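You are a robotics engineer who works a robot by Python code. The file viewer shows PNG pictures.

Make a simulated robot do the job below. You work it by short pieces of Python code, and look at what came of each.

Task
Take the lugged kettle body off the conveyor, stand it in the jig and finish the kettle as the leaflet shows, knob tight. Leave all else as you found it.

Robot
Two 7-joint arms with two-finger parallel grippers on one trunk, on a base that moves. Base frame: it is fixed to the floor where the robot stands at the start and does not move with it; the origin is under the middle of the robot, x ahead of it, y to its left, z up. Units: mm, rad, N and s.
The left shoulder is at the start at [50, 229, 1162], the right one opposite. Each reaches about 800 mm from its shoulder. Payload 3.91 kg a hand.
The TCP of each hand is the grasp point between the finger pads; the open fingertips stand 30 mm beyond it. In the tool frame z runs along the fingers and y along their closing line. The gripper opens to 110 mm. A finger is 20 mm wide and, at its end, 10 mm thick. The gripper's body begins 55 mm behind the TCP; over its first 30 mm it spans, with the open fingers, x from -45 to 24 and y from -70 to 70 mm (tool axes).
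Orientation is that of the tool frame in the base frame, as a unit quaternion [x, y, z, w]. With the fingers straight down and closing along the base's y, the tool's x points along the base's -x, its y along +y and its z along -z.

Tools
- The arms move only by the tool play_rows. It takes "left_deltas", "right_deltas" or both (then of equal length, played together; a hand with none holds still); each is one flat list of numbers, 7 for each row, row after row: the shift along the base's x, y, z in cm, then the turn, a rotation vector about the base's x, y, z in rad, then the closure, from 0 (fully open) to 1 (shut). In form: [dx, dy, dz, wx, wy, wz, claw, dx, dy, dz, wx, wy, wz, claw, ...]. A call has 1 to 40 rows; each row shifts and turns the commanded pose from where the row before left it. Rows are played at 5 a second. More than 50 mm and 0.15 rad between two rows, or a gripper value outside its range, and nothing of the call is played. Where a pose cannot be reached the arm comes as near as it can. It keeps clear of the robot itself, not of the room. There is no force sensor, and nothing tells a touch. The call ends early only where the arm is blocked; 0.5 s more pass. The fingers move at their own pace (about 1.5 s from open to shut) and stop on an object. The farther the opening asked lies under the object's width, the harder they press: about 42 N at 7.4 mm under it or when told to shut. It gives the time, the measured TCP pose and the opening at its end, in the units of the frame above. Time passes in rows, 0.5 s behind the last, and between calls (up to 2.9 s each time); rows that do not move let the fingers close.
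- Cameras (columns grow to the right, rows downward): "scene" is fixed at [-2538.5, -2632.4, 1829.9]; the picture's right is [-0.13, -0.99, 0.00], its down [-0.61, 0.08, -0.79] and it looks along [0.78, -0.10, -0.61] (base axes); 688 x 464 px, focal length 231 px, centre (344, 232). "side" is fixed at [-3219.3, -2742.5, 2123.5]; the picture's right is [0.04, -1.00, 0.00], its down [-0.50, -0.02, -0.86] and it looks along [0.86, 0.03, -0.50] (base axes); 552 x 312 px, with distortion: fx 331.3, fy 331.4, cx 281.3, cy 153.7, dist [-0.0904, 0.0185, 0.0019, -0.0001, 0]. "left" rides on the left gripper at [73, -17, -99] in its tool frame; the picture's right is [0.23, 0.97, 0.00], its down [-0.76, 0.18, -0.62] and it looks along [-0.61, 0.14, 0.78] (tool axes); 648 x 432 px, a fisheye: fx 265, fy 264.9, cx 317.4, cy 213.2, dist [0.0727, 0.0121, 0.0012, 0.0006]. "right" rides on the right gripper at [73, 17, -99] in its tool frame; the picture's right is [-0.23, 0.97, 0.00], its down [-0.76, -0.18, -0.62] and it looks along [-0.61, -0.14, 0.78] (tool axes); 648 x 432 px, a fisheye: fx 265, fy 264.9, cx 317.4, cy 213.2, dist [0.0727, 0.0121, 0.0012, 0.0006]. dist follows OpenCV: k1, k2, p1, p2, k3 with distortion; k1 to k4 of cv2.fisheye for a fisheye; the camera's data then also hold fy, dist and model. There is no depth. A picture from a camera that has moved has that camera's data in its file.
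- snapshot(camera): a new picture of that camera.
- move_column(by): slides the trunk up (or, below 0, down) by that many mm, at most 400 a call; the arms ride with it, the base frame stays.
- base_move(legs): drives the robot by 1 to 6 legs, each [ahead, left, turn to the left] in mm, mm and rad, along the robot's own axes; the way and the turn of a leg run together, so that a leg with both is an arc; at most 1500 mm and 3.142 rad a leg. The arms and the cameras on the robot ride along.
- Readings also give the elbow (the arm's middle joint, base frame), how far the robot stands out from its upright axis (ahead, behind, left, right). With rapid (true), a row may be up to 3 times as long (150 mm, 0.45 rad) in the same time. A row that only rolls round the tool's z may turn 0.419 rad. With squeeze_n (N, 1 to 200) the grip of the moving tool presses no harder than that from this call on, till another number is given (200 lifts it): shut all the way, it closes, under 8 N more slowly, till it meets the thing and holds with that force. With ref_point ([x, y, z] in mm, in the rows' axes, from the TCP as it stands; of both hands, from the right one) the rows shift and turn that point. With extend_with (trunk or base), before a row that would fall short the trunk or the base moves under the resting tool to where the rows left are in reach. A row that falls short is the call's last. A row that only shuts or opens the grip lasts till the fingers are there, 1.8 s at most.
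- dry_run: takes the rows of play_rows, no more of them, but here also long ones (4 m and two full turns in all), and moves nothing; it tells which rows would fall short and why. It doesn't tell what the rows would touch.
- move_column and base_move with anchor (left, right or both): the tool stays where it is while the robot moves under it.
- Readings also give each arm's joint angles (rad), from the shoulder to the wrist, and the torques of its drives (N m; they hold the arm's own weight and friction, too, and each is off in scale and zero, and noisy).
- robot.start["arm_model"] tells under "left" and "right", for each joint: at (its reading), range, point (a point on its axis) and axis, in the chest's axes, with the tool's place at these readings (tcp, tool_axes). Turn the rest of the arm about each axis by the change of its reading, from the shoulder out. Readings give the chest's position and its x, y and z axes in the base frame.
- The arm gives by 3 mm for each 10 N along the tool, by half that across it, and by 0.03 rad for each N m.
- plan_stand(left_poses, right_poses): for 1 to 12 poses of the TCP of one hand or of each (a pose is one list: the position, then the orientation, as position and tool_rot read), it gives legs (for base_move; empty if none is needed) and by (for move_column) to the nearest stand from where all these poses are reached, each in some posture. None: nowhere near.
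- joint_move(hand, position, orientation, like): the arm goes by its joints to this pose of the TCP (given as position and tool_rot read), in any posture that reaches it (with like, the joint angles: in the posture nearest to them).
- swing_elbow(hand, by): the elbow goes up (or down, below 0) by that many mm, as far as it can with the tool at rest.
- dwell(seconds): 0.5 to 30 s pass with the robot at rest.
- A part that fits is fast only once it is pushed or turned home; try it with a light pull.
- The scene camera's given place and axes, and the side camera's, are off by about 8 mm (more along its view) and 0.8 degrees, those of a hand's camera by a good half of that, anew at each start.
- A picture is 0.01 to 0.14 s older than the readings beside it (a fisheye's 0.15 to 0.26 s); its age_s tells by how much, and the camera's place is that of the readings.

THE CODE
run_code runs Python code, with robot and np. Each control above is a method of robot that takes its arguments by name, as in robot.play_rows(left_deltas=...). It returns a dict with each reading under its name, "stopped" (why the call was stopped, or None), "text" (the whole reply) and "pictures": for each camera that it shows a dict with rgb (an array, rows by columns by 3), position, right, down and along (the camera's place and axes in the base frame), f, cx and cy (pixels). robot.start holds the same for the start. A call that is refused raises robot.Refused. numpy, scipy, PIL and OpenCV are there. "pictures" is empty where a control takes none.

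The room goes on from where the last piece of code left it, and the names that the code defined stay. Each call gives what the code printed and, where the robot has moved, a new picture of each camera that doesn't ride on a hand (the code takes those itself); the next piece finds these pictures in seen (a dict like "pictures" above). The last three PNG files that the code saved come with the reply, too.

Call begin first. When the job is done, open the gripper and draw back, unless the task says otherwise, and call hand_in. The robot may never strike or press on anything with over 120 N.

Request:
begin()

```text
The code runs in /workdir/runs/start0.
t: 0.0
left_position: [453.6, -2.2, 1121.5]
left_tool_rot: [0.001, 1.0, 0.0, 0.001]
left_width: 110.0
left_joint angles: [1.946, 0.204, -1.599, 1.421, -1.213, 1.672, -1.913]
left_joint torques: [16.36, 2.44, 6.23, -1.6, -0.12, 0.06, -0.08]
left_elbow: [333.0, 270.7, 1275.2]
right_position: [317.0, -443.2, 1107.7]
right_tool_rot: [0.0, 1.0, 0.001, 0.001]
right_width: 109.9
right_joint angles: [0.85, 1.613, -0.407, 1.981, -1.356, 1.963, -2.714]
right_joint torques: [4.88, 7.97, 5.1, 0.3, -0.04, 0.1, 0.04]
right_elbow: [55.3, -537.8, 1180.4]
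trunk travel left (down, up): [-382.0, 121.0]
robot x, y, heading: [2.1, -1.1, 0.003]
stands out: [499.0, 295.0, 330.0, 598.0]
chest position: [0.0, -0.8, 1162.2]
chest axes: [[1.0, 0.0, 0.0], [0.0, 1.0, 0.0], [0.0, 0.0, 1.0]]
at 0 s; pictures: scene, side
```

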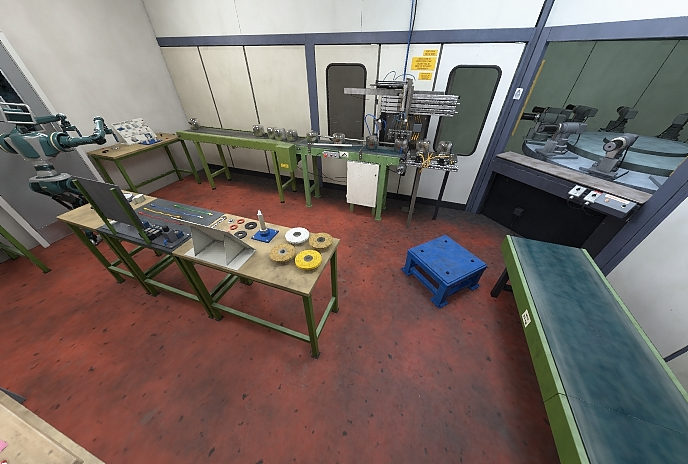

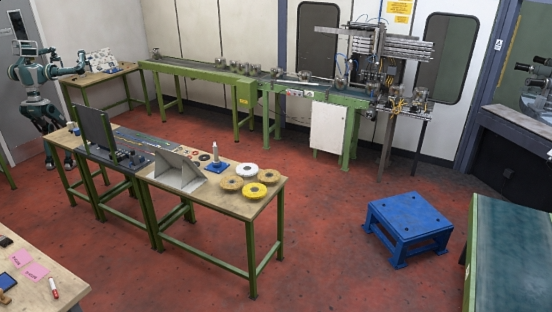

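```python
from PIL import Image
import json
print(robot.start.keys())
for k,v in robot.start.items():
    if k not in('pictures','text'): print(k,v)
def save(p,name,scale=1,crop=None):
    im=Image.fromarray(p['rgb'] if isinstance(p,dict) else p)
    if crop: im=im.crop(crop)
    if scale!=1: im=im.resize((int(im.width*scale),int(im.height*scale)),Image.LANCZOS)
    im.save(name)
l=robot.snapshot(camera='left'); r=robot.snapshot(camera='right')
print(l.keys(), l['text']); 
print({k:v for k,v in l['pictures']['left'].items() if k!='rgb'})
save(l['pictures']['left'],'l.png',1.5); save(r['pictures']['right'],'r.png',1.5)
save(robot.start['pictures']['scene'],'s.png',4,(0,80,320,260))
```

```text
dict_keys(['stopped', 'text', 't', 'left_position', 'left_tool_rot', 'left_width', 'left_joint angles', 'left_joint torques', 'left_elbow', 'right_position', 'right_tool_rot', 'right_width', 'right_joint angles', 'right_joint torques', 'right_elbow', 'trunk travel left (down, up)', 'robot x, y, heading', 'stands out', 'chest position', 'chest axes', 'pictures', 'arm_model'])
stopped None
t 0.0
left_position [453.6, -2.2, 1121.5]
left_tool_rot [0.001, 1.0, 0.0, 0.001]
left_width 110.0
left_joint angles [1.946, 0.204, -1.599, 1.421, -1.213, 1.672, -1.913]
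left_joint torques [16.36, 2.44, 6.23, -1.6, -0.12, 0.06, -0.08]
left_elbow [333.0, 270.7, 1275.2]
right_position [317.0, -443.2, 1107.7]
right_tool_rot [0.0, 1.0, 0.001, 0.001]
right_width 109.9
right_joint angles [0.85, 1.613, -0.407, 1.981, -1.356, 1.963, -2.714]
right_joint torques [4.88, 7.97, 5.1, 0.3, -0.04, 0.1, 0.04]
right_elbow [55.3, -537.8, 1180.4]
trunk travel left (down, up) [-382.0, 121.0]
robot x, y, heading [2.1, -1.1, 0.003]
stands out [499.0, 295.0, 330.0, 598.0]
chest position [0.0, -0.8, 1162.2]
chest axes [[1.0, 0.0, 0.0], [0.0, 1.0, 0.0], [0.0, 0.0, 1.0]]
arm_model {'left': {'at': [1.94657, 0.20473, -1.59907, 1.42105, -1.21353, 1.67237, -1.91236], 'range': [[-1.15192, 2.96706], [-0.40143, 2.56563], [-2.56563, 2.56563], [0.03491, 2.51327], [-2.86234, 2.86234], [-2.00713, 2.00713], [-3.00197, 3.00197]], 'point': [[50.0, 164.6, 0.0], [50.0, 229.0, 0.0], [134.7, 247.9, 33.4], [336.3, 272.5, 112.4], [385.7, 189.4, 129.1], [453.7, -1.8, 149.8], [453.7, -1.8, 94.8]], 'axis': [[0.0, -1.0, 0.0], [-0.3671, 0.0, 0.9302], [-0.9108, -0.2034, -0.3594], [0.3616, 0.0277, -0.9319], [-0.3332, 0.9374, -0.1014], [0.9422, 0.3349, 0.0003], [-0.0003, -0.0001, 1.0]], 'slides': [False, False, False, False, False, False, False], 'tcp': [453.7, -1.8, -40.2], 'tool_axes': [[-1.0, 0.0, -0.0003], [0.0, 1.0, 0.0001], [0.0003, 0.0001, -1.0]]}, 'right': {'at': [0.84945, 1.61251, -0.40596, 1.98095, -1.3563, 1.9635, -2.71364], 'range': [[-1.15192, 2.96706], [-0.40143, 2.56563], [-2.56563, 2.56563], [0.03491, 2.51327], [-2.86234, 2.86234], [-2.00713, 2.00713], [-3.00197, 3.00197]], 'point': [[50.0, -164.6, 0.0], [50.0, -229.0, 0.0], [47.1, -321.9, 2.6], [58.3, -539.1, 17.1], [145.7, -520.7, 57.8], [317.1, -442.5, 135.9], [317.1, -442.5, 80.9]], 'axis': [[0.0, -1.0, 0.0], [-0.6604, 0.0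, -0.7509], [-0.0314, -0.9991, 0.0276], [-0.4285, 0.0384, 0.9027], [0.8406, 0.3833, 0.3827], [-0.4149, 0.9099, 0.0001], [0.0, 0.0001, -1.0]], 'slides': [False, False, False, False, False, False, False], 'tcp': [317.1, -442.5, -54.1], 'tool_axes': [[-1.0, 0.0, 0.0], [0.0, 1.0, 0.0001], [0.0, 0.0001, -1.0]]}}
dict_keys(['stopped', 'text', 'taken', 'pictures']) taken
{'position': array([ 379.7,  -19.7, 1219.5]), 'right': array([-0.2275,  0.9737, -0.    ]), 'down': array([0.761 , 0.1778, 0.6239]), 'along': array([ 0.6075,  0.142 , -0.7815]), 'f': 265.0, 'cx': 317.4, 'cy': 213.2, 'fy': 264.9, 'dist': array([0.0727, 0.0121, 0.0012, 0.0006]), 'model': 'fisheye', 'age_s': 0.218}
at 0 s; pictures: l.png, r.png, s.png
```

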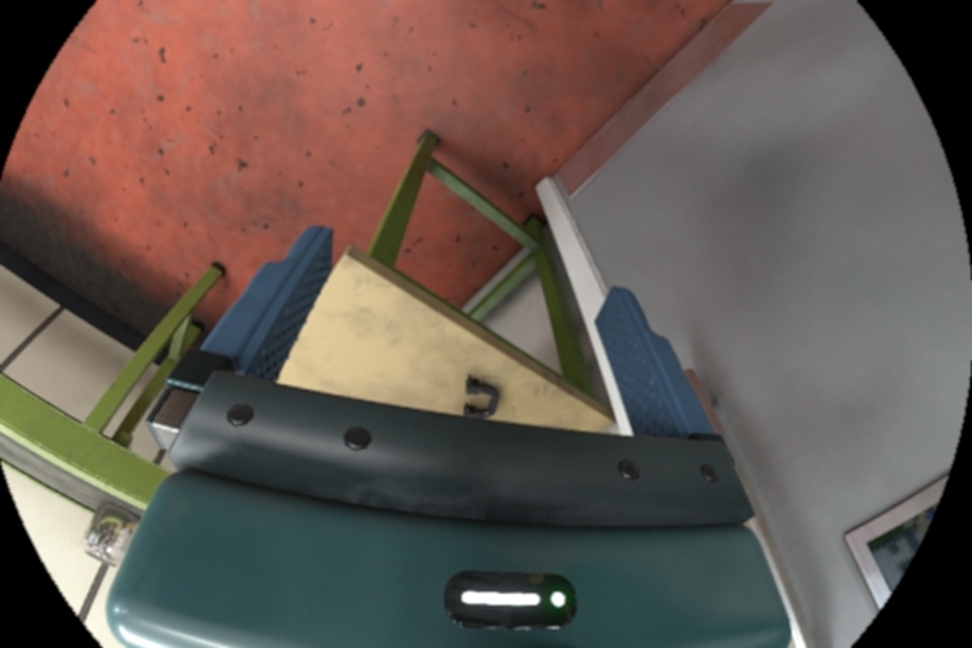

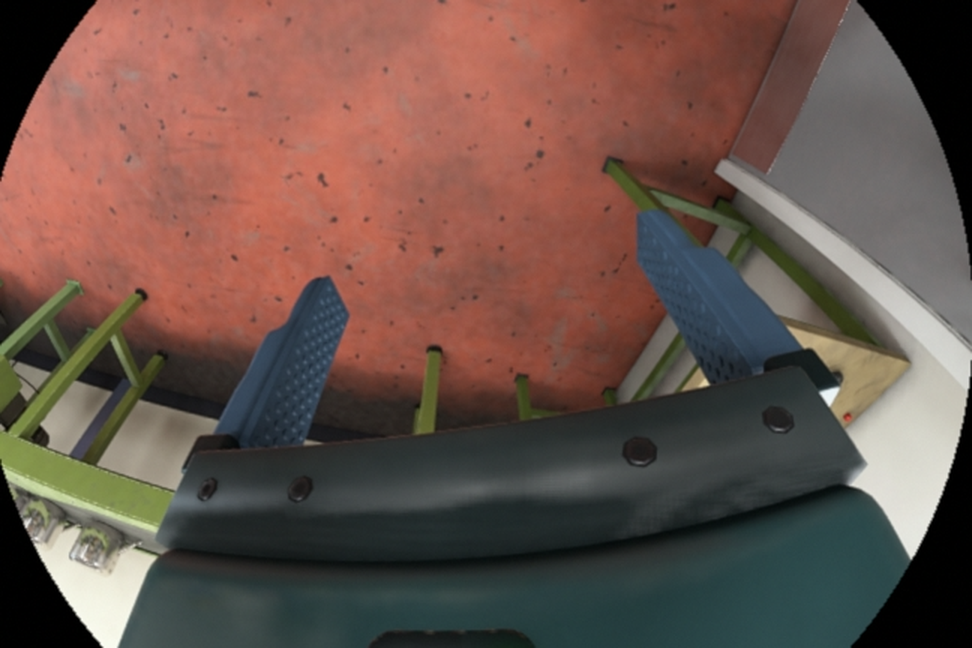

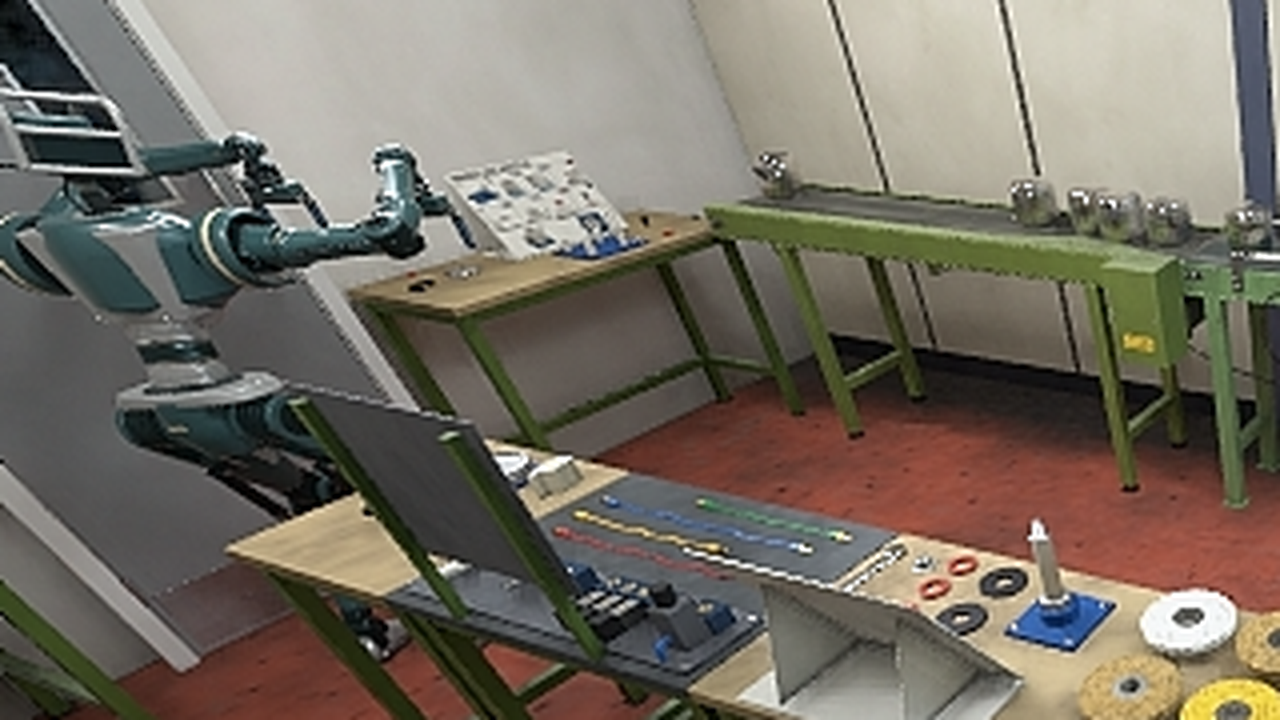

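```python
import cv2
from scipy.spatial.transform import Rotation as Rot
np.set_printoptions(precision=3,suppress=True,linewidth=150)
def ray(p,u,v):
    fx=p['f'];fy=p.get('fy',fx);K=np.array([[fx,0,p['cx']],[0,fy,p['cy']],[0,0,1.]])
    pt=np.array([[[u,v]]],float)
    if p.get('model')=='fisheye':
        xd=(u-p['cx'])/fx; yd=(v-p['cy'])/fy; td=np.hypot(xd,yd); th=td;k=p['dist']
        for _ in range(20):
            f=th*(1+k[0]*th**2+k[1]*th**4+k[2]*th**6+k[3]*th**8)-td
            th-=f/(1+3*k[0]*th**2+5*k[1]*th**4+7*k[2]*th**6+9*k[3]*th**8)
        s=np.sin(th)/max(td,1e-9); c=np.array([xd*s,yd*s,np.cos(th)])
    elif 'dist' in p:
        x,y=cv2.undistortPoints(pt,K,np.array(p['dist'],float))[0,0]; c=np.array([x,y,1])
    else: c=np.array([(u-p['cx'])/fx,(v-p['cy'])/fy,1])
    d=c[0]*np.array(p['right'])+c[1]*np.array(p['down'])+c[2]*np.array(p['along'])
    return np.array(p['position'],float),d/np.linalg.norm(d)
def proj(p,X):
    X=np.atleast_2d(np.array(X,float))-np.array(p['position'])
    c=np.stack([X@np.array(p['right']),X@np.array(p['down']),X@np.array(p['along'])],-1)
    fx=p['f'];fy=p.get('fy',fx)
    if p.get('model')=='fisheye':
        r=np.hypot(c[:,0],c[:,1]);th=np.arctan2(r,c[:,2]);k=p['dist']
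        td=th*(1+k[0]*th**2+k[1]*th**4+k[2]*th**6+k[3]*th**8);s=td/np.maximum(r,1e-9)
        x=c[:,0]*s;y=c[:,1]*s
    else:
        x=c[:,0]/c[:,2];y=c[:,1]/c[:,2]
        if 'dist' in p:
            k1,k2,p1,p2,k3=p['dist'];r2=x*x+y*y;f=1+k1*r2+k2*r2**2+k3*r2**3
            x,y=x*f+2*p1*x*y+p2*(r2+2*x*x),y*f+p1*(r2+2*y*y)+2*p2*x*y
    return np.stack([fx*x+p['cx'],fy*y+p['cy']],-1)
def onz(p,u,v,z):
    o,d=ray(p,u,v);return o+d*(z-o[2])/d[2]
def tri(*obs):
    A=np.zeros((3,3));b=np.zeros(3);rs=[ray(*o) for o in obs]
    for o,d in rs:
        M=np.eye(3)-np.outer(d,d);A+=M;b+=M@o
    X=np.linalg.solve(A,b)
    return X,[round(float(np.linalg.norm(np.cross(X-o,d))),1) for o,d in rs]
S=robot.start['pictures']['scene'];D=robot.start['pictures']['side'];L0=l['pictures']['left'];R0=r['pictures']['right']
save(S,'s.png',8,(70,100,220,200))
save(D,'d.png',8,(40,30,190,130))
print('bench front-left corner', tri((S,86.5,153.5),(L0,614/1.5,425/1.5)))
print('bench near corner', tri((S,115,158),(L0,350/1.5,248/1.5)))
print('bench leg foot', onz(L0,428/1.5,135/1.5,0),onz(R0,612/1.5,163/1.5,0),onz(L0,533/1.5,220/1.5,0))
print('conv leg', onz(L0,218/1.5,268/1.5,0),onz(R0,435/1.5,348/1.5,0),onz(S,214,189,0),onz(S,282.5,202,0), onz(R0,142/1.5,293/1.5,0))
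print('far bench leg',onz(S,199,183,0),onz(R0,522/1.5,377/1.5,0),onz(S,181,180,0))
print('kettle', tri((S,193.5,123),(L0,108/1.5,535/1.5)))
```

```text
bench front-left corner (array([952.95 , 389.708, 756.047]), [13.4, 13.4])
bench near corner (array([ 666.241, -137.447,  767.869]), [16.2, 16.2])
bench leg foot [670.84  -99.473   0.   ] [667.669 -90.055   0.   ] [870.283 289.589   0.   ]
conv leg [1304.498 -853.991    0.   ] [1286.862 -845.442    0.   ] [1246.255 -909.97    -0.   ] [  658.962 -2092.433     0.   ] [  690.818 -2061.635     0.   ]
far bench leg [1518.453 -576.585    0.   ] [1542.779 -522.123    0.   ] [1688.757 -209.73     0.   ]
kettle (array([1581.384, -826.824,  969.14 ]), [6.5, 6.5])
at 0 s; pictures: s.png, d.png
```

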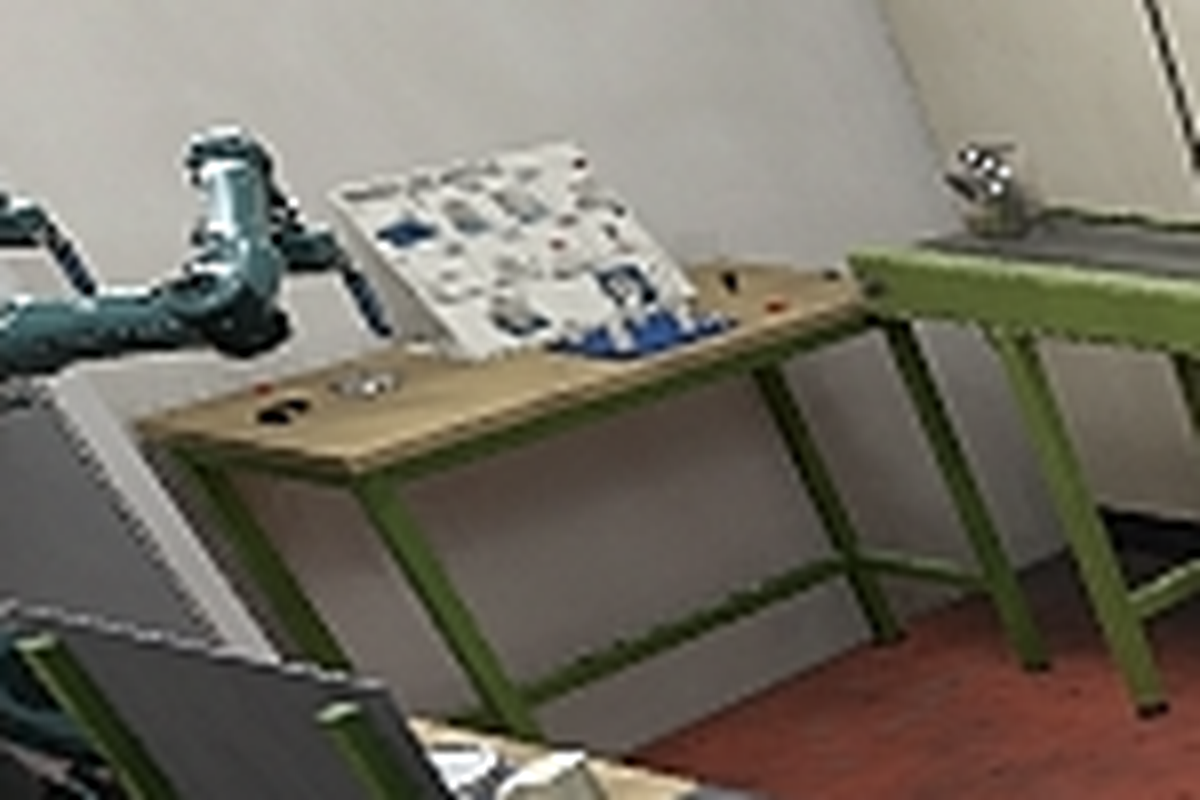

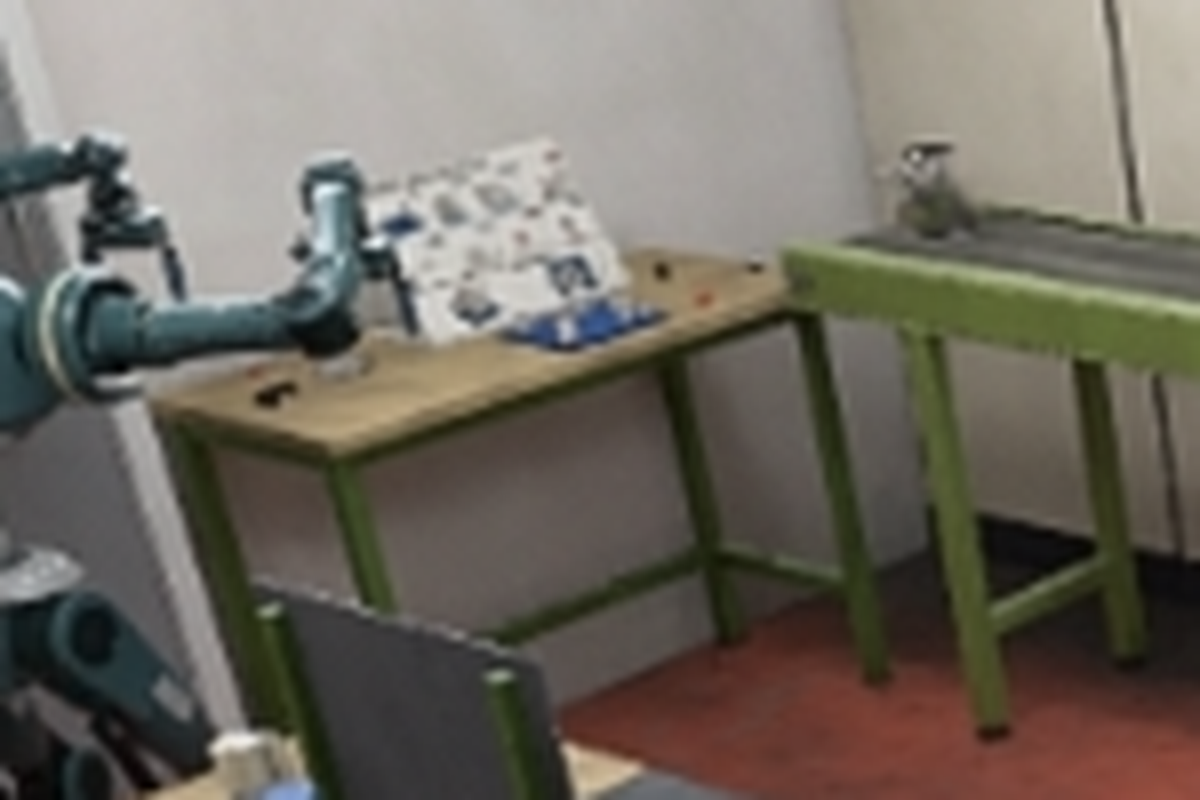

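```python
import time
ST=dict(robot.start)
def upd(r):
    for k,v in r.items():
        if k not in('pictures',): ST[k]=v
    if r.get('stopped'): print('STOPPED:',r['stopped'])
    return r
def pose(h): return np.array(ST[h+'_position'],float),Rot.from_quat(ST[h+'_tool_rot'])
TH=np.radians(-26.3)
U=np.array([np.cos(TH),np.sin(TH),0]);V=np.array([-np.sin(TH),np.cos(TH),0]);Z=np.array([0,0,1.])
def room(X): X=np.array(X,float);return np.array([X@U,X@V,X[2]])
def base(u,v,z): return u*U+v*V+z*Z
def frame(z,x):
    z=np.array(z,float);z/=np.linalg.norm(z);x=np.array(x,float);x=x-z*(x@z);x/=np.linalg.norm(x)
    return Rot.from_matrix(np.stack([x,np.cross(z,x),z],1))
for nm,(u,v) in dict(a=(57,217),b=(125,191),c=(340,239),d=(307,295)).items():
    print(nm,room(onz(S,u,v,760)))
print('legs',room(onz(S,315,357,0)),room(onz(S,336,311,0)),room(onz(S,47,271,0)))
print('conv corner',room(tri((S,70+850/8,100+258/8),(D,40+785/8,30+250/8))[0]))
print('jig',room(onz(S,70+640/8,100+338/8,770)),room(onz(D,40+585/8,30+327/8,770)))
Rl=frame([0.75,-0.05,-0.45],[0,0,1])
print(robot.plan_stand(left_poses=[[560,60,1200]+list(Rl.as_quat())]))
p,R=pose('left')
print(robot.dry_run(left_deltas=list((np.array([560,60,1200])-p)/10)+list((Rl*R.inv()).as_rotvec())+[0])['text'])
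```

```text
a [-382.788 -745.962  760.   ]
b [ 114.518 -811.328  760.   ]
c [  101.678 -3040.65    760.   ]
d [ -418.454 -3030.727   760.   ]
legs [ -422.37 -3017.23     0.  ] [   -0.072 -3030.382     0.   ] [-539.647   32.116    0.   ]
conv corner [4346.979 3879.238 -146.892]
jig [1298.145  383.451  770.   ] [1337.902  627.275  770.   ]
{'stopped': None, 'text': 'legs: []\nby: 0.0', 'legs': [], 'by': 0.0, 'pictures': {}}
every row is in reach
at 0 s; pictures: scene, side
```

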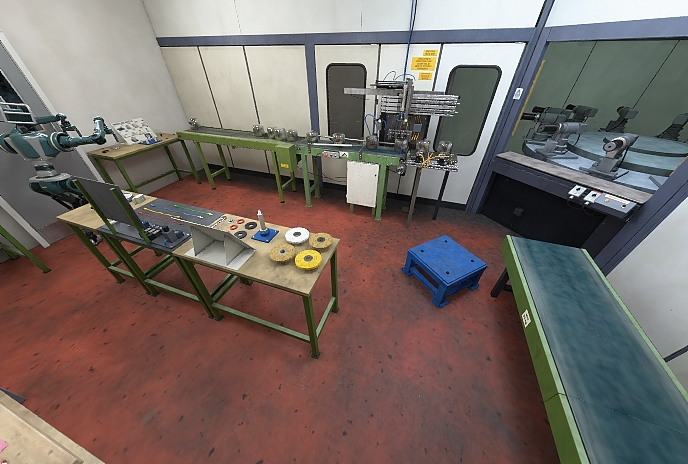

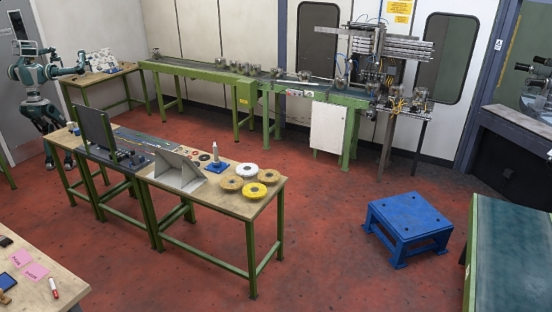

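```python
GR={'left':0.0,'right':0.0}
def rows_to(p,R,p2,R2,g,step=40,ang=0.12,n=None):
    dp=np.array(p2,float)-p;dw=(R2*R.inv()).as_rotvec()
    if n is None: n=max(1,int(np.ceil(max(np.linalg.norm(dp)/step,np.linalg.norm(dw)/ang))))
    return [list(dp/n/10)+list(dw/n)+[g] for _ in range(n)]
def play(h,rows,**kw):
    r=None
    for i in range(0,len(rows),40):
        r=upd(robot.play_rows(**{h+'_deltas':[float(x) for row in rows[i:i+40] for x in row]},**kw))
        if r.get('stopped'): break
    return r
def goto(h,p2=None,R2=None,step=40,ang=0.12,g=None,quiet=False,**kw):
    p,R=pose(h)
    if p2 is None:p2=p
    if R2 is None:R2=R
    if g is not None: GR[h]=g
    r=play(h,rows_to(p,R,p2,R2,GR[h],step,ang),**kw)
    p,R=pose(h)
    if not quiet: print(h,'room',room(p),'err',p-np.array(p2),'rot err %.3f'%(R*R2.inv()).magnitude(),'w',ST[h+'_width'],'q',np.round(ST[h+'_joint angles'],2))
    return r
def dry(h,p2,R2):
    p,R=pose(h)
    return robot.dry_run(**{h+'_deltas':[float(x) for x in list((np.array(p2)-p)/10)+list((R2*R.inv()).as_rotvec())+[GR[h]]]})['text']
PIC={}
def snap(cam,name=None,scale=1.5,crop=None):
    p=robot.snapshot(camera=cam)['pictures'][cam]
    if cam in('left','right'): p['tcp']=pose(cam)
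    if name: PIC[name]=p; save(p,name+'.png',scale,crop)
    return p
r=goto('left',[560,60,1200],Rl)
print(r['text'])
snap('left','a1',2)
```

```text
left room [ 476.213  302.845 1200.1  ] err [1.1 0.5 0.1] rot err 0.007 w 110.0 q [ 2.01  0.49 -1.66  1.83 -2.17  1.32  1.39]
t: 5.7
left_position: [561.1, 60.5, 1200.1]
left_tool_rot: [0.87, -0.028, 0.493, 0.02]
left_width: 110.0
left_joint angles: [2.011, 0.49, -1.655, 1.826, -2.168, 1.316, 1.389]
left_joint torques: [15.98, 1.13, 6.51, -1.61, -1.39, -0.05, -0.02]
left_elbow: [307.9, 358.1, 1281.8]
right_position: [317.1, -443.2, 1107.7]
right_tool_rot: [0.0, 1.0, 0.001, 0.001]
right_width: 109.9
right_joint angles: [0.85, 1.613, -0.405, 1.981, -1.356, 1.965, -2.714]
right_joint torques: [4.67, 7.85, 5.09, 0.3, -0.03, 0.08, 0.03]
right_elbow: [57.7, -537.0, 1178.1]
left joints allow a turn about the tool's z of: [4.712, -2.269]
trunk travel left (down, up): [-382.0, 121.0]
robot x, y, heading: [2.1, -1.1, 0.003]
stands out: [595.0, 295.0, 414.0, 598.0]
chest position: [0.0, -0.8, 1162.0]
chest axes: [[1.0, 0.0, 0.0], [0.0, 1.0, -0.0001], [0.0, 0.0001, 1.0]]
at 6 s; pictures: scene, side, a1.png
```

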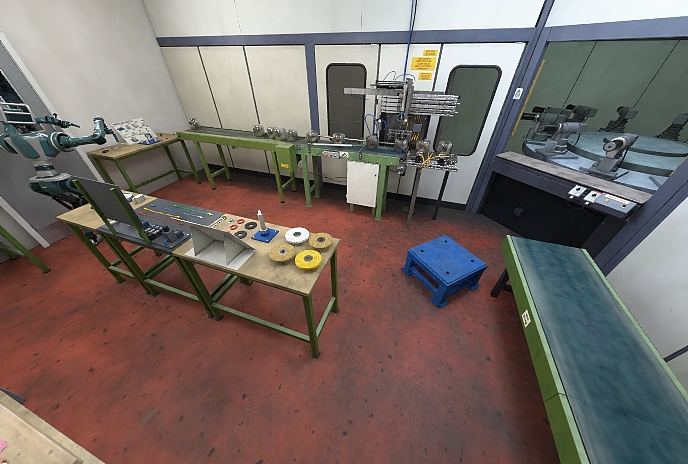

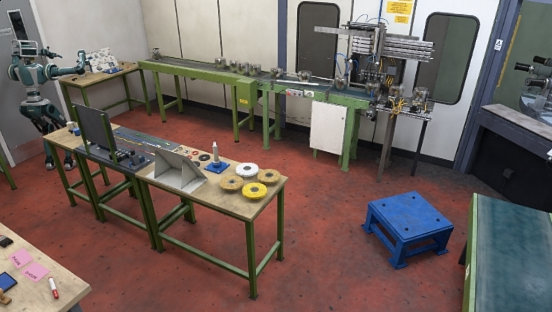

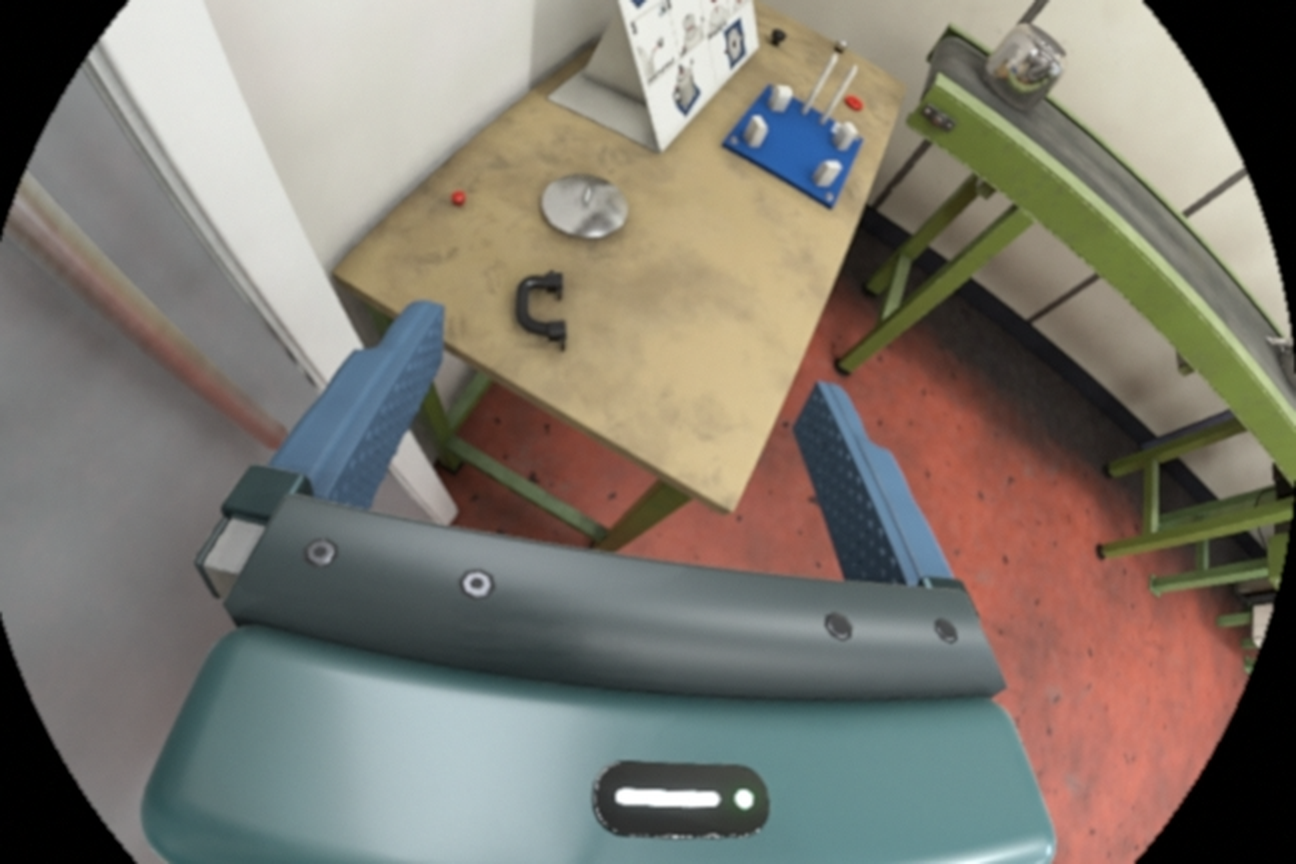

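```python
A=PIC['a1']
X,e=tri((A,728/2,508/2),(L0,352/1.5,252/1.5));print(room(X),e)
X,e=tri((A,335/2,273/2),(L0,612/1.5,424/1.5),(R0,908/1.5,360/1.5));print(room(X),e)
for nm,(u,v) in dict(c1=(728,508),c2=(335,273),c3=(903,86),handle=(540,308),lid=(585,208),red=(458,199),jig1=(831,206),jig2=(724,146),jig3=(862,142),ring=(853,103),knob=(778,40),leaf=(661,150),leaf2=(758,47)).items():
    print(nm,room(onz(A,u/2,v/2,760)))
for nm,(u,v) in dict(leg=(842,370),leg2=(870,293),leg3=(1101,552),leg4=(1108,471),door=(452,522)).items():
    print(nm,room(onz(A,u/2,v/2,0)))
X,e=tri((A,1025/2,68/2),(S,193.5,123.5));print('kettle',room(X),e)
X,e=tri((A,940/2,74/2),(S,70+850/8,100+258/8));print('conv corner',room(X),e)
```

```text
[610.515 177.533 817.662] [0.2, 0.2]
[609.322 667.512 825.287] [8.1, 9.3, 3.9]
c1 [631.956 163.33  760.   ]
c2 [624.503 716.702 760.   ]
c3 [1747.413  180.381  760.   ]
handle [725.887 473.314 760.   ]
lid [897.023 515.329 760.   ]
red [807.258 663.386 760.   ]
jig1 [1175.827  214.399  760.   ]
jig2 [1165.191  415.273  760.   ]
jig3 [1409.008  213.147  760.   ]
ring [1528.757  264.238  760.   ]
knob [1610.331  472.314  760.   ]
leaf [1078.26   489.599  760.   ]
leaf2 [1533.566  493.074  760.   ]
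leg [1524.19  -174.198    0.   ]
leg2 [1904.071 -172.533    0.   ]
leg3 [ 1558.949 -1532.133     0.   ]
leg4 [ 1944.902 -1527.377     0.   ]
door [509.962 561.18    0.   ]
kettle [1795.667  -21.718  950.   ] [1.4, 1.4]
conv corner [1592.896  147.334  874.422] [15.8, 15.8]
at 6 s; pictures: none, as the robot has not moved
```

```python
def bpose():
    x,y,h=ST['robot x, y, heading'];rr=room([x,y,0]);return rr[0],rr[1],h-TH
def drive(u,v,hd=None,**kw):
    """straight move to room (u,v), then turn to room heading hd"""
    u0,v0,h0=bpose();du,dv=u-u0,v-v0
    a=du*np.cos(h0)+dv*np.sin(h0);l=-du*np.sin(h0)+dv*np.cos(h0)
    legs=[]
    if np.hypot(a,l)>2: legs.append([float(a),float(l),0.])
    if hd is not None and abs(hd-h0)>0.004: legs.append([0.,0.,float(hd-h0)])
    r=upd(robot.base_move(legs=legs,**kw))
    print('base',np.round(bpose(),3),'stands',ST['stands out'])
    return r
r=drive(350,-280,0.0)
r=drive(950,-400,np.pi/2)
print(r['text'])
snap('left','a2',2)
```

```text
base [ 342.656 -280.962    0.01 ] stands [595.0, 295.0, 415.0, 598.0]
base [ 955.541 -402.937    1.57 ] stands [595.0, 295.0, 415.0, 598.0]
t: 18.4
left_position: [875.2, -255.4, 1200.4]
left_tool_rot: [0.754, 0.434, 0.429, -0.245]
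left_width: 110.0
left_joint angles: [2.012, 0.49, -1.655, 1.826, -2.169, 1.316, 1.388]
left_joint torques: [15.69, 1.06, 6.57, -1.96, -1.28, -0.04, -0.05]
left_elbow: [496.3, -350.3, 1281.2]
right_position: [1215.7, -699.3, 1108.6]
right_tool_rot: [-0.525, 0.851, 0.0, 0.0]
right_width: 109.9
right_joint angles: [0.85, 1.611, -0.405, 1.981, -1.358, 1.965, -2.712]
right_joint torques: [4.93, 8.71, 5.06, 0.39, -0.03, 0.02, 0.03]
right_elbow: [1186.6, -973.6, 1179.1]
trunk travel left (down, up): [-382.0, 121.0]
robot x, y, heading: [678.1, -784.6, 1.111]
stands out: [595.0, 295.0, 415.0, 598.0]
chest position: [678.7, -784.0, 1161.9]
chest axes: [[0.4475, 0.8943, -0.0001], [-0.8943, 0.4475, -0.0003], [-0.0002, 0.0002, 1.0]]
at 18 s; pictures: scene, side, a2.png
```

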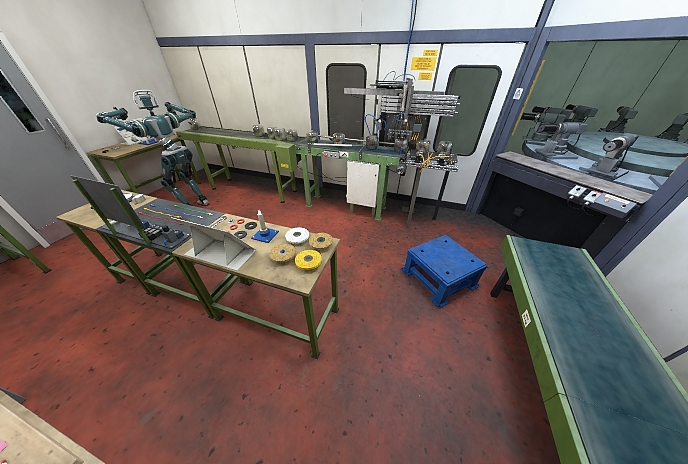

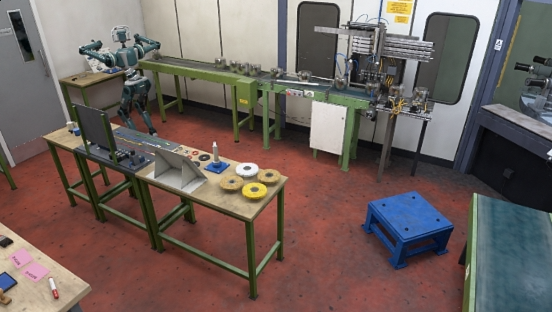

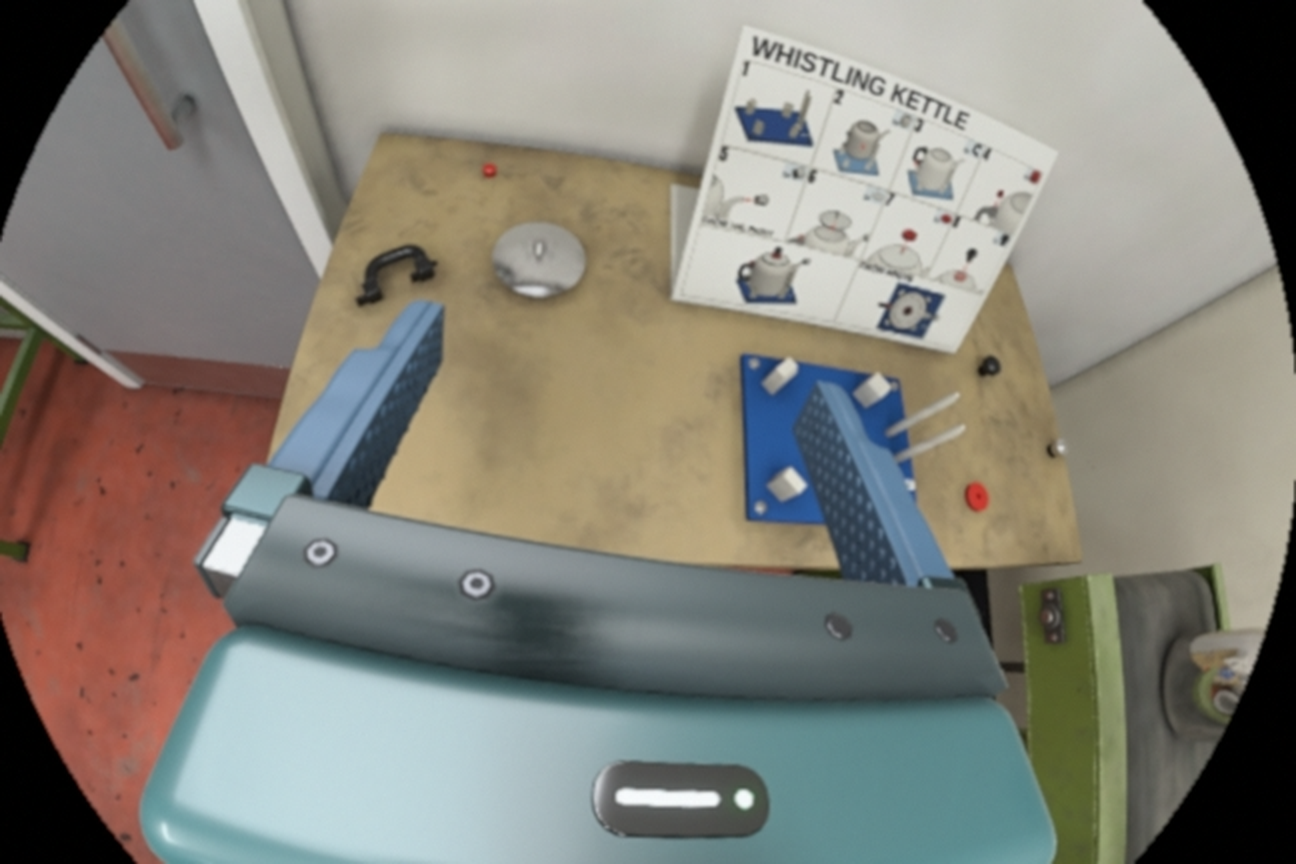

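```python
A2=PIC['a2']
def T(*obs):
    X,e=tri(*obs);return room(X),e
print('leaf bl',T((A,661/2,150/2),(A2,672/2,299/2)))
print('leaf br',T((A,758/2,47/2),(A2,955/2,352/2)))
print('red',T((A,458/2,199/2),(A2,490/2,171/2)))
print('ring',T((A,853/2,103/2),(A2,977/2,497/2)))
print('knob',T((A,778/2,38/2),(A2,989/2,366/2)))
print('whistle',T((A,841/2,47/2),(A2,1058/2,448/2)))
print('corner',T((A,903/2,86/2),(A2,1082/2,561/2)))
print('corner',T((A,335/2,273/2),(A2,381/2,133/2)))
print('jig',T((A,724/2,144/2),(A2,742/2,354/2)),T((A,832/2,203/2),(A2,748/2,518/2)))
print('fork',T((A,857/2,67/2),(A2,964/2,428/2)),T((A,835/2,56/2),(A2,958/2,395/2)))
print('conv',T((A,940/2,74/2),(A2,1087/2,576/2)))
print('leaf top',T((A2,744/2,27/2),(S,70+328/8,100+190/8)),T((A2,1057/2,153/2),(S,70+570/8,100+142/8)))
save(A2,'c.png',5,(320,0,550,190))
```

```text
leaf bl (array([1005.598,  466.273,  818.497]), [3.5, 3.5])
leaf br (array([1430.955,  474.834,  810.523]), [0.7, 0.7])
red (array([766.029, 623.625, 818.006]), [1.5, 1.5])
ring (array([1429.941,  265.191,  807.368]), [3.0, 3.0])
knob (array([1482.732,  455.36 ,  823.08 ]), [0.2, 0.2])
whistle (array([1618.31 ,  346.29 ,  814.847]), [0.1, 0.1])
corner (array([1682.635,  183.081,  784.347]), [4.0, 4.0])
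corner (array([604.453, 674.972, 816.652]), [0.8, 0.8])
jig (array([1087.577,  403.718,  820.292]), [1.1, 1.1]) (array([1089.702,  220.287,  825.51 ]), [5.9, 5.9])
fork (array([1282.183,  295.805,  938.895]), [1.7, 1.7]) (array([1286.373,  333.971,  934.333]), [1.1, 1.1])
conv (array([1483.451,  153.576,  924.392]), [10.3, 10.3])
leaf top (array([1004.617,  531.014, 1091.469]), [26.8, 26.8]) (array([1569.633,  748.722, 1017.335]), [9.4, 9.4])
at 18 s; pictures: c.png
```

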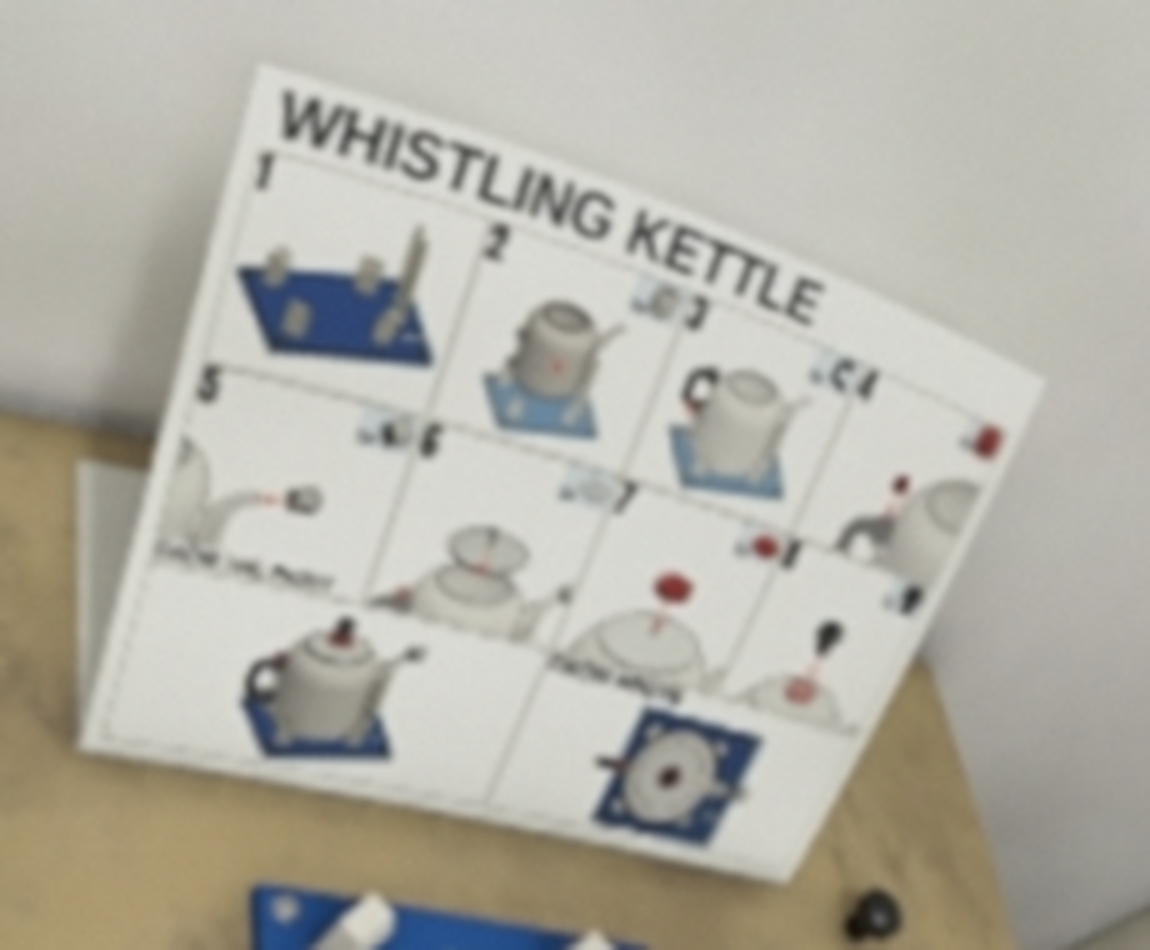

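```python
def onplane(p,u,v,P0,n):
    o,d=ray(p,u,v);return o+d*((np.array(P0)-o)@n)/(d@n)
print(room(onplane(A2,744/2,27/2,base(1005,0,0),U)),room(onplane(A2,1057/2,153/2,base(1430,0,0),U)))
CAM={'left':np.array([73,-17,-99.]),'right':np.array([73,17,-99.])}
def bv(u,v,z): return base(u,v,z)
def lookpose(h,target,dist,d,up,off=25):
    """room coords; the target lies off deg from tool z toward -x"""
    d=bv(*d);d/=np.linalg.norm(d);R=frame(d,bv(*up))*Rot.from_rotvec([0,np.radians(off),0])
    c=bv(*target)-dist*d
    return c-R.apply(CAM[h]),R
r=drive(1080,-260)
p,R=lookpose('left',(1217,535,965),300,(0,0.85,-0.5),(0,0,1),22)
print(room(p),room(p+R.apply([0,0,30])),dry('left',p,R))
```

```text
[1005.     611.94  1075.173] [1430.     625.552 1069.049]
base [1080.975 -260.183    1.565] stands [595.0, 295.0, 414.0, 598.0]
[1234.     363.594 1030.327] [1234.     393.268 1025.911] every row is in reach
at 20 s; pictures: scene, side
```

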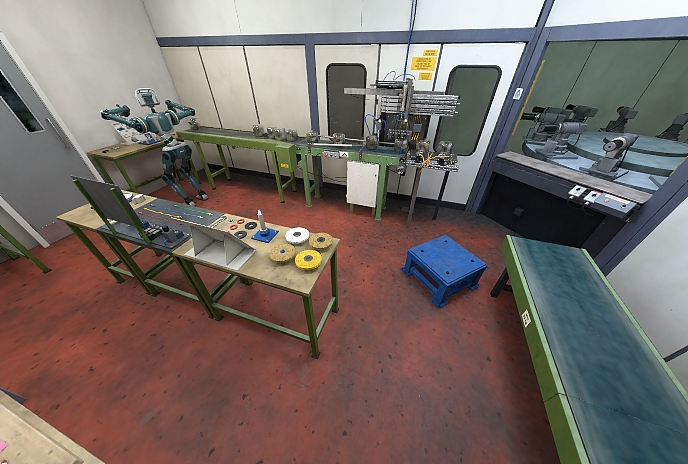

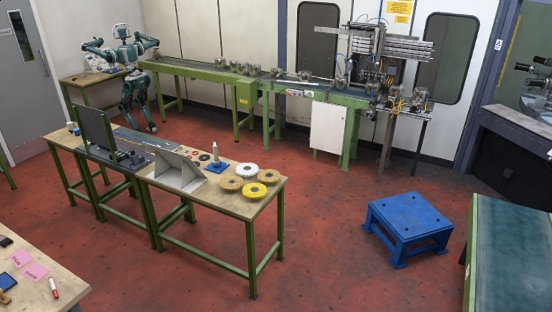

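```python
p,R=lookpose('left',(1217,545,955),290,(0,0.82,-0.57),(0,0,1),22)
print(room(p))
goto('left',p,R)
snap('left','a3',2)
p,R=lookpose('left',(1110,560,980),190,(0,0.82,-0.57),(0,0,1),22)
print(room(p),room(p+R.apply([0,0,30])))
```

```text
[1234.     387.239 1027.399]
left room [1233.527  388.785 1028.2  ] err [0.262 1.596 0.801] rot err 0.003 w 110.0 q [ 1.59 -0.33 -1.99  0.92 -2.75  1.16  1.83]
[1127.     484.349  995.322] [1127.     513.603  988.673]
at 23 s; pictures: scene, side, a3.png
```

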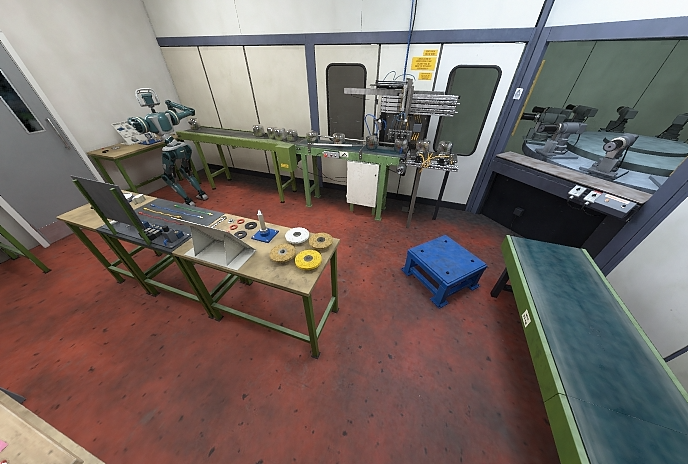

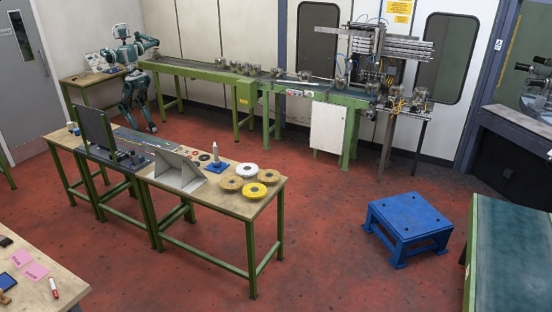

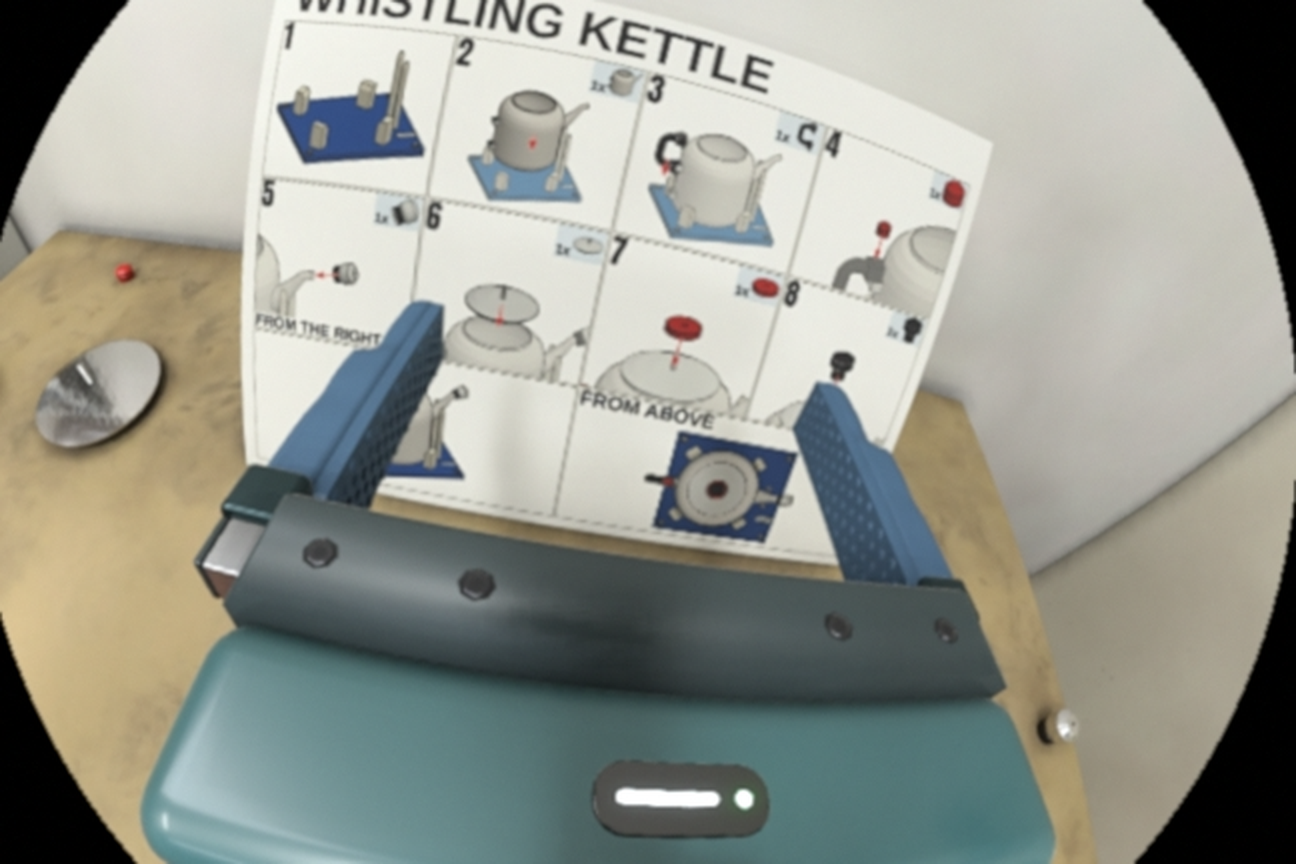

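```python
def rect(p,O,e1,e2,r1,r2,res,name=None,grid=None):
    """ortho view on plane: room origin O, axes e1 (right), e2 (up); ranges r1,r2; px per mm"""
    a=np.arange(r1[0],r1[1],1/res);b=np.arange(r2[1],r2[0],-1/res)
    Aa,Bb=np.meshgrid(a,b)
    X=bv(*O)+Aa[...,None]*bv(*e1)+Bb[...,None]*bv(*e2)
    uv=proj(p,X.reshape(-1,3)).reshape(len(b),len(a),2).astype(np.float32)
    im=cv2.remap(p['rgb'],uv[...,0],uv[...,1],cv2.INTER_CUBIC)
    if grid:
        ov=im.copy()
        for x in np.arange(np.ceil(r1[0]/grid)*grid,r1[1],grid):
            c=int(round((x-r1[0])*res));cv2.line(ov,(c,0),(c,im.shape[0]),(0,255,255),1);cv2.putText(im,'%d'%x,(c+2,12),0,0.4,(255,0,255),1);cv2.putText(ov,'%d'%x,(c+2,12),0,0.4,(255,0,255),1)
        for y in np.arange(np.ceil(r2[0]/grid)*grid,r2[1],grid):
            c=int(round((r2[1]-y)*res));cv2.line(ov,(0,c),(im.shape[1],c),(0,255,255),1);cv2.putText(im,'%d'%y,(2,c-2),0,0.4,(255,0,255),1);cv2.putText(ov,'%d'%y,(2,c-2),0,0.4,(255,0,255),1)
        im=cv2.addWeighted(im,0.65,ov,0.35,0)
    if name: Image.fromarray(im).save(name+'.png')
    return im
LO=(1005,468,818);e1=(1,0,0);e2=(0,0.5,0.866)
p,R=lookpose('left',(1120,570,995),180,(0,0.82,-0.57),(0,0,1),20)
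goto('left',p,R);P=snap('left');PIC['l1']=P
rect(P,LO,e1,e2,(0,240),(85,285),4.5,'l1')
p,R=lookpose('left',(1225,570,995),180,(0.3,0.82,-0.57),(0,0,1),20)
print(dry('left',p,R))
p,R=lookpose('left',(1310,570,995),180,(0.4,0.82,-0.57),(0,0,1),20)
print(room(p),dry('left',p,R))
```

```text
left room [1139.891  497.445 1000.4  ] err [ 1.786 -2.909 -1.466] rot err 0.008 w 110.0 q [ 1.48 -0.26 -2.    0.5  -2.74  0.71  1.69]
left hand would fall short: row 1 (row 1: joint 2 at its end (1 is at the shoulder); short by 23.0 mm and 0.105 rad; the last pose is in reach with the trunk moved by -50.0 mm; with extend_with the robot looks for a place from which the rows are in reach)
[1294.155  498.743  998.392] left hand would fall short: row 1 (row 1: joint 2, 5 at its end (1 is at the shoulder); short by 115.0 mm and 0.332 rad; no clear posture reaches the last pose from here; it does with the base 71.0 mm ahead and -71.0 to the left; with extend_with the robot looks for a place from which the rows are in reach)
at 24 s; pictures: scene, side, l1.png
```

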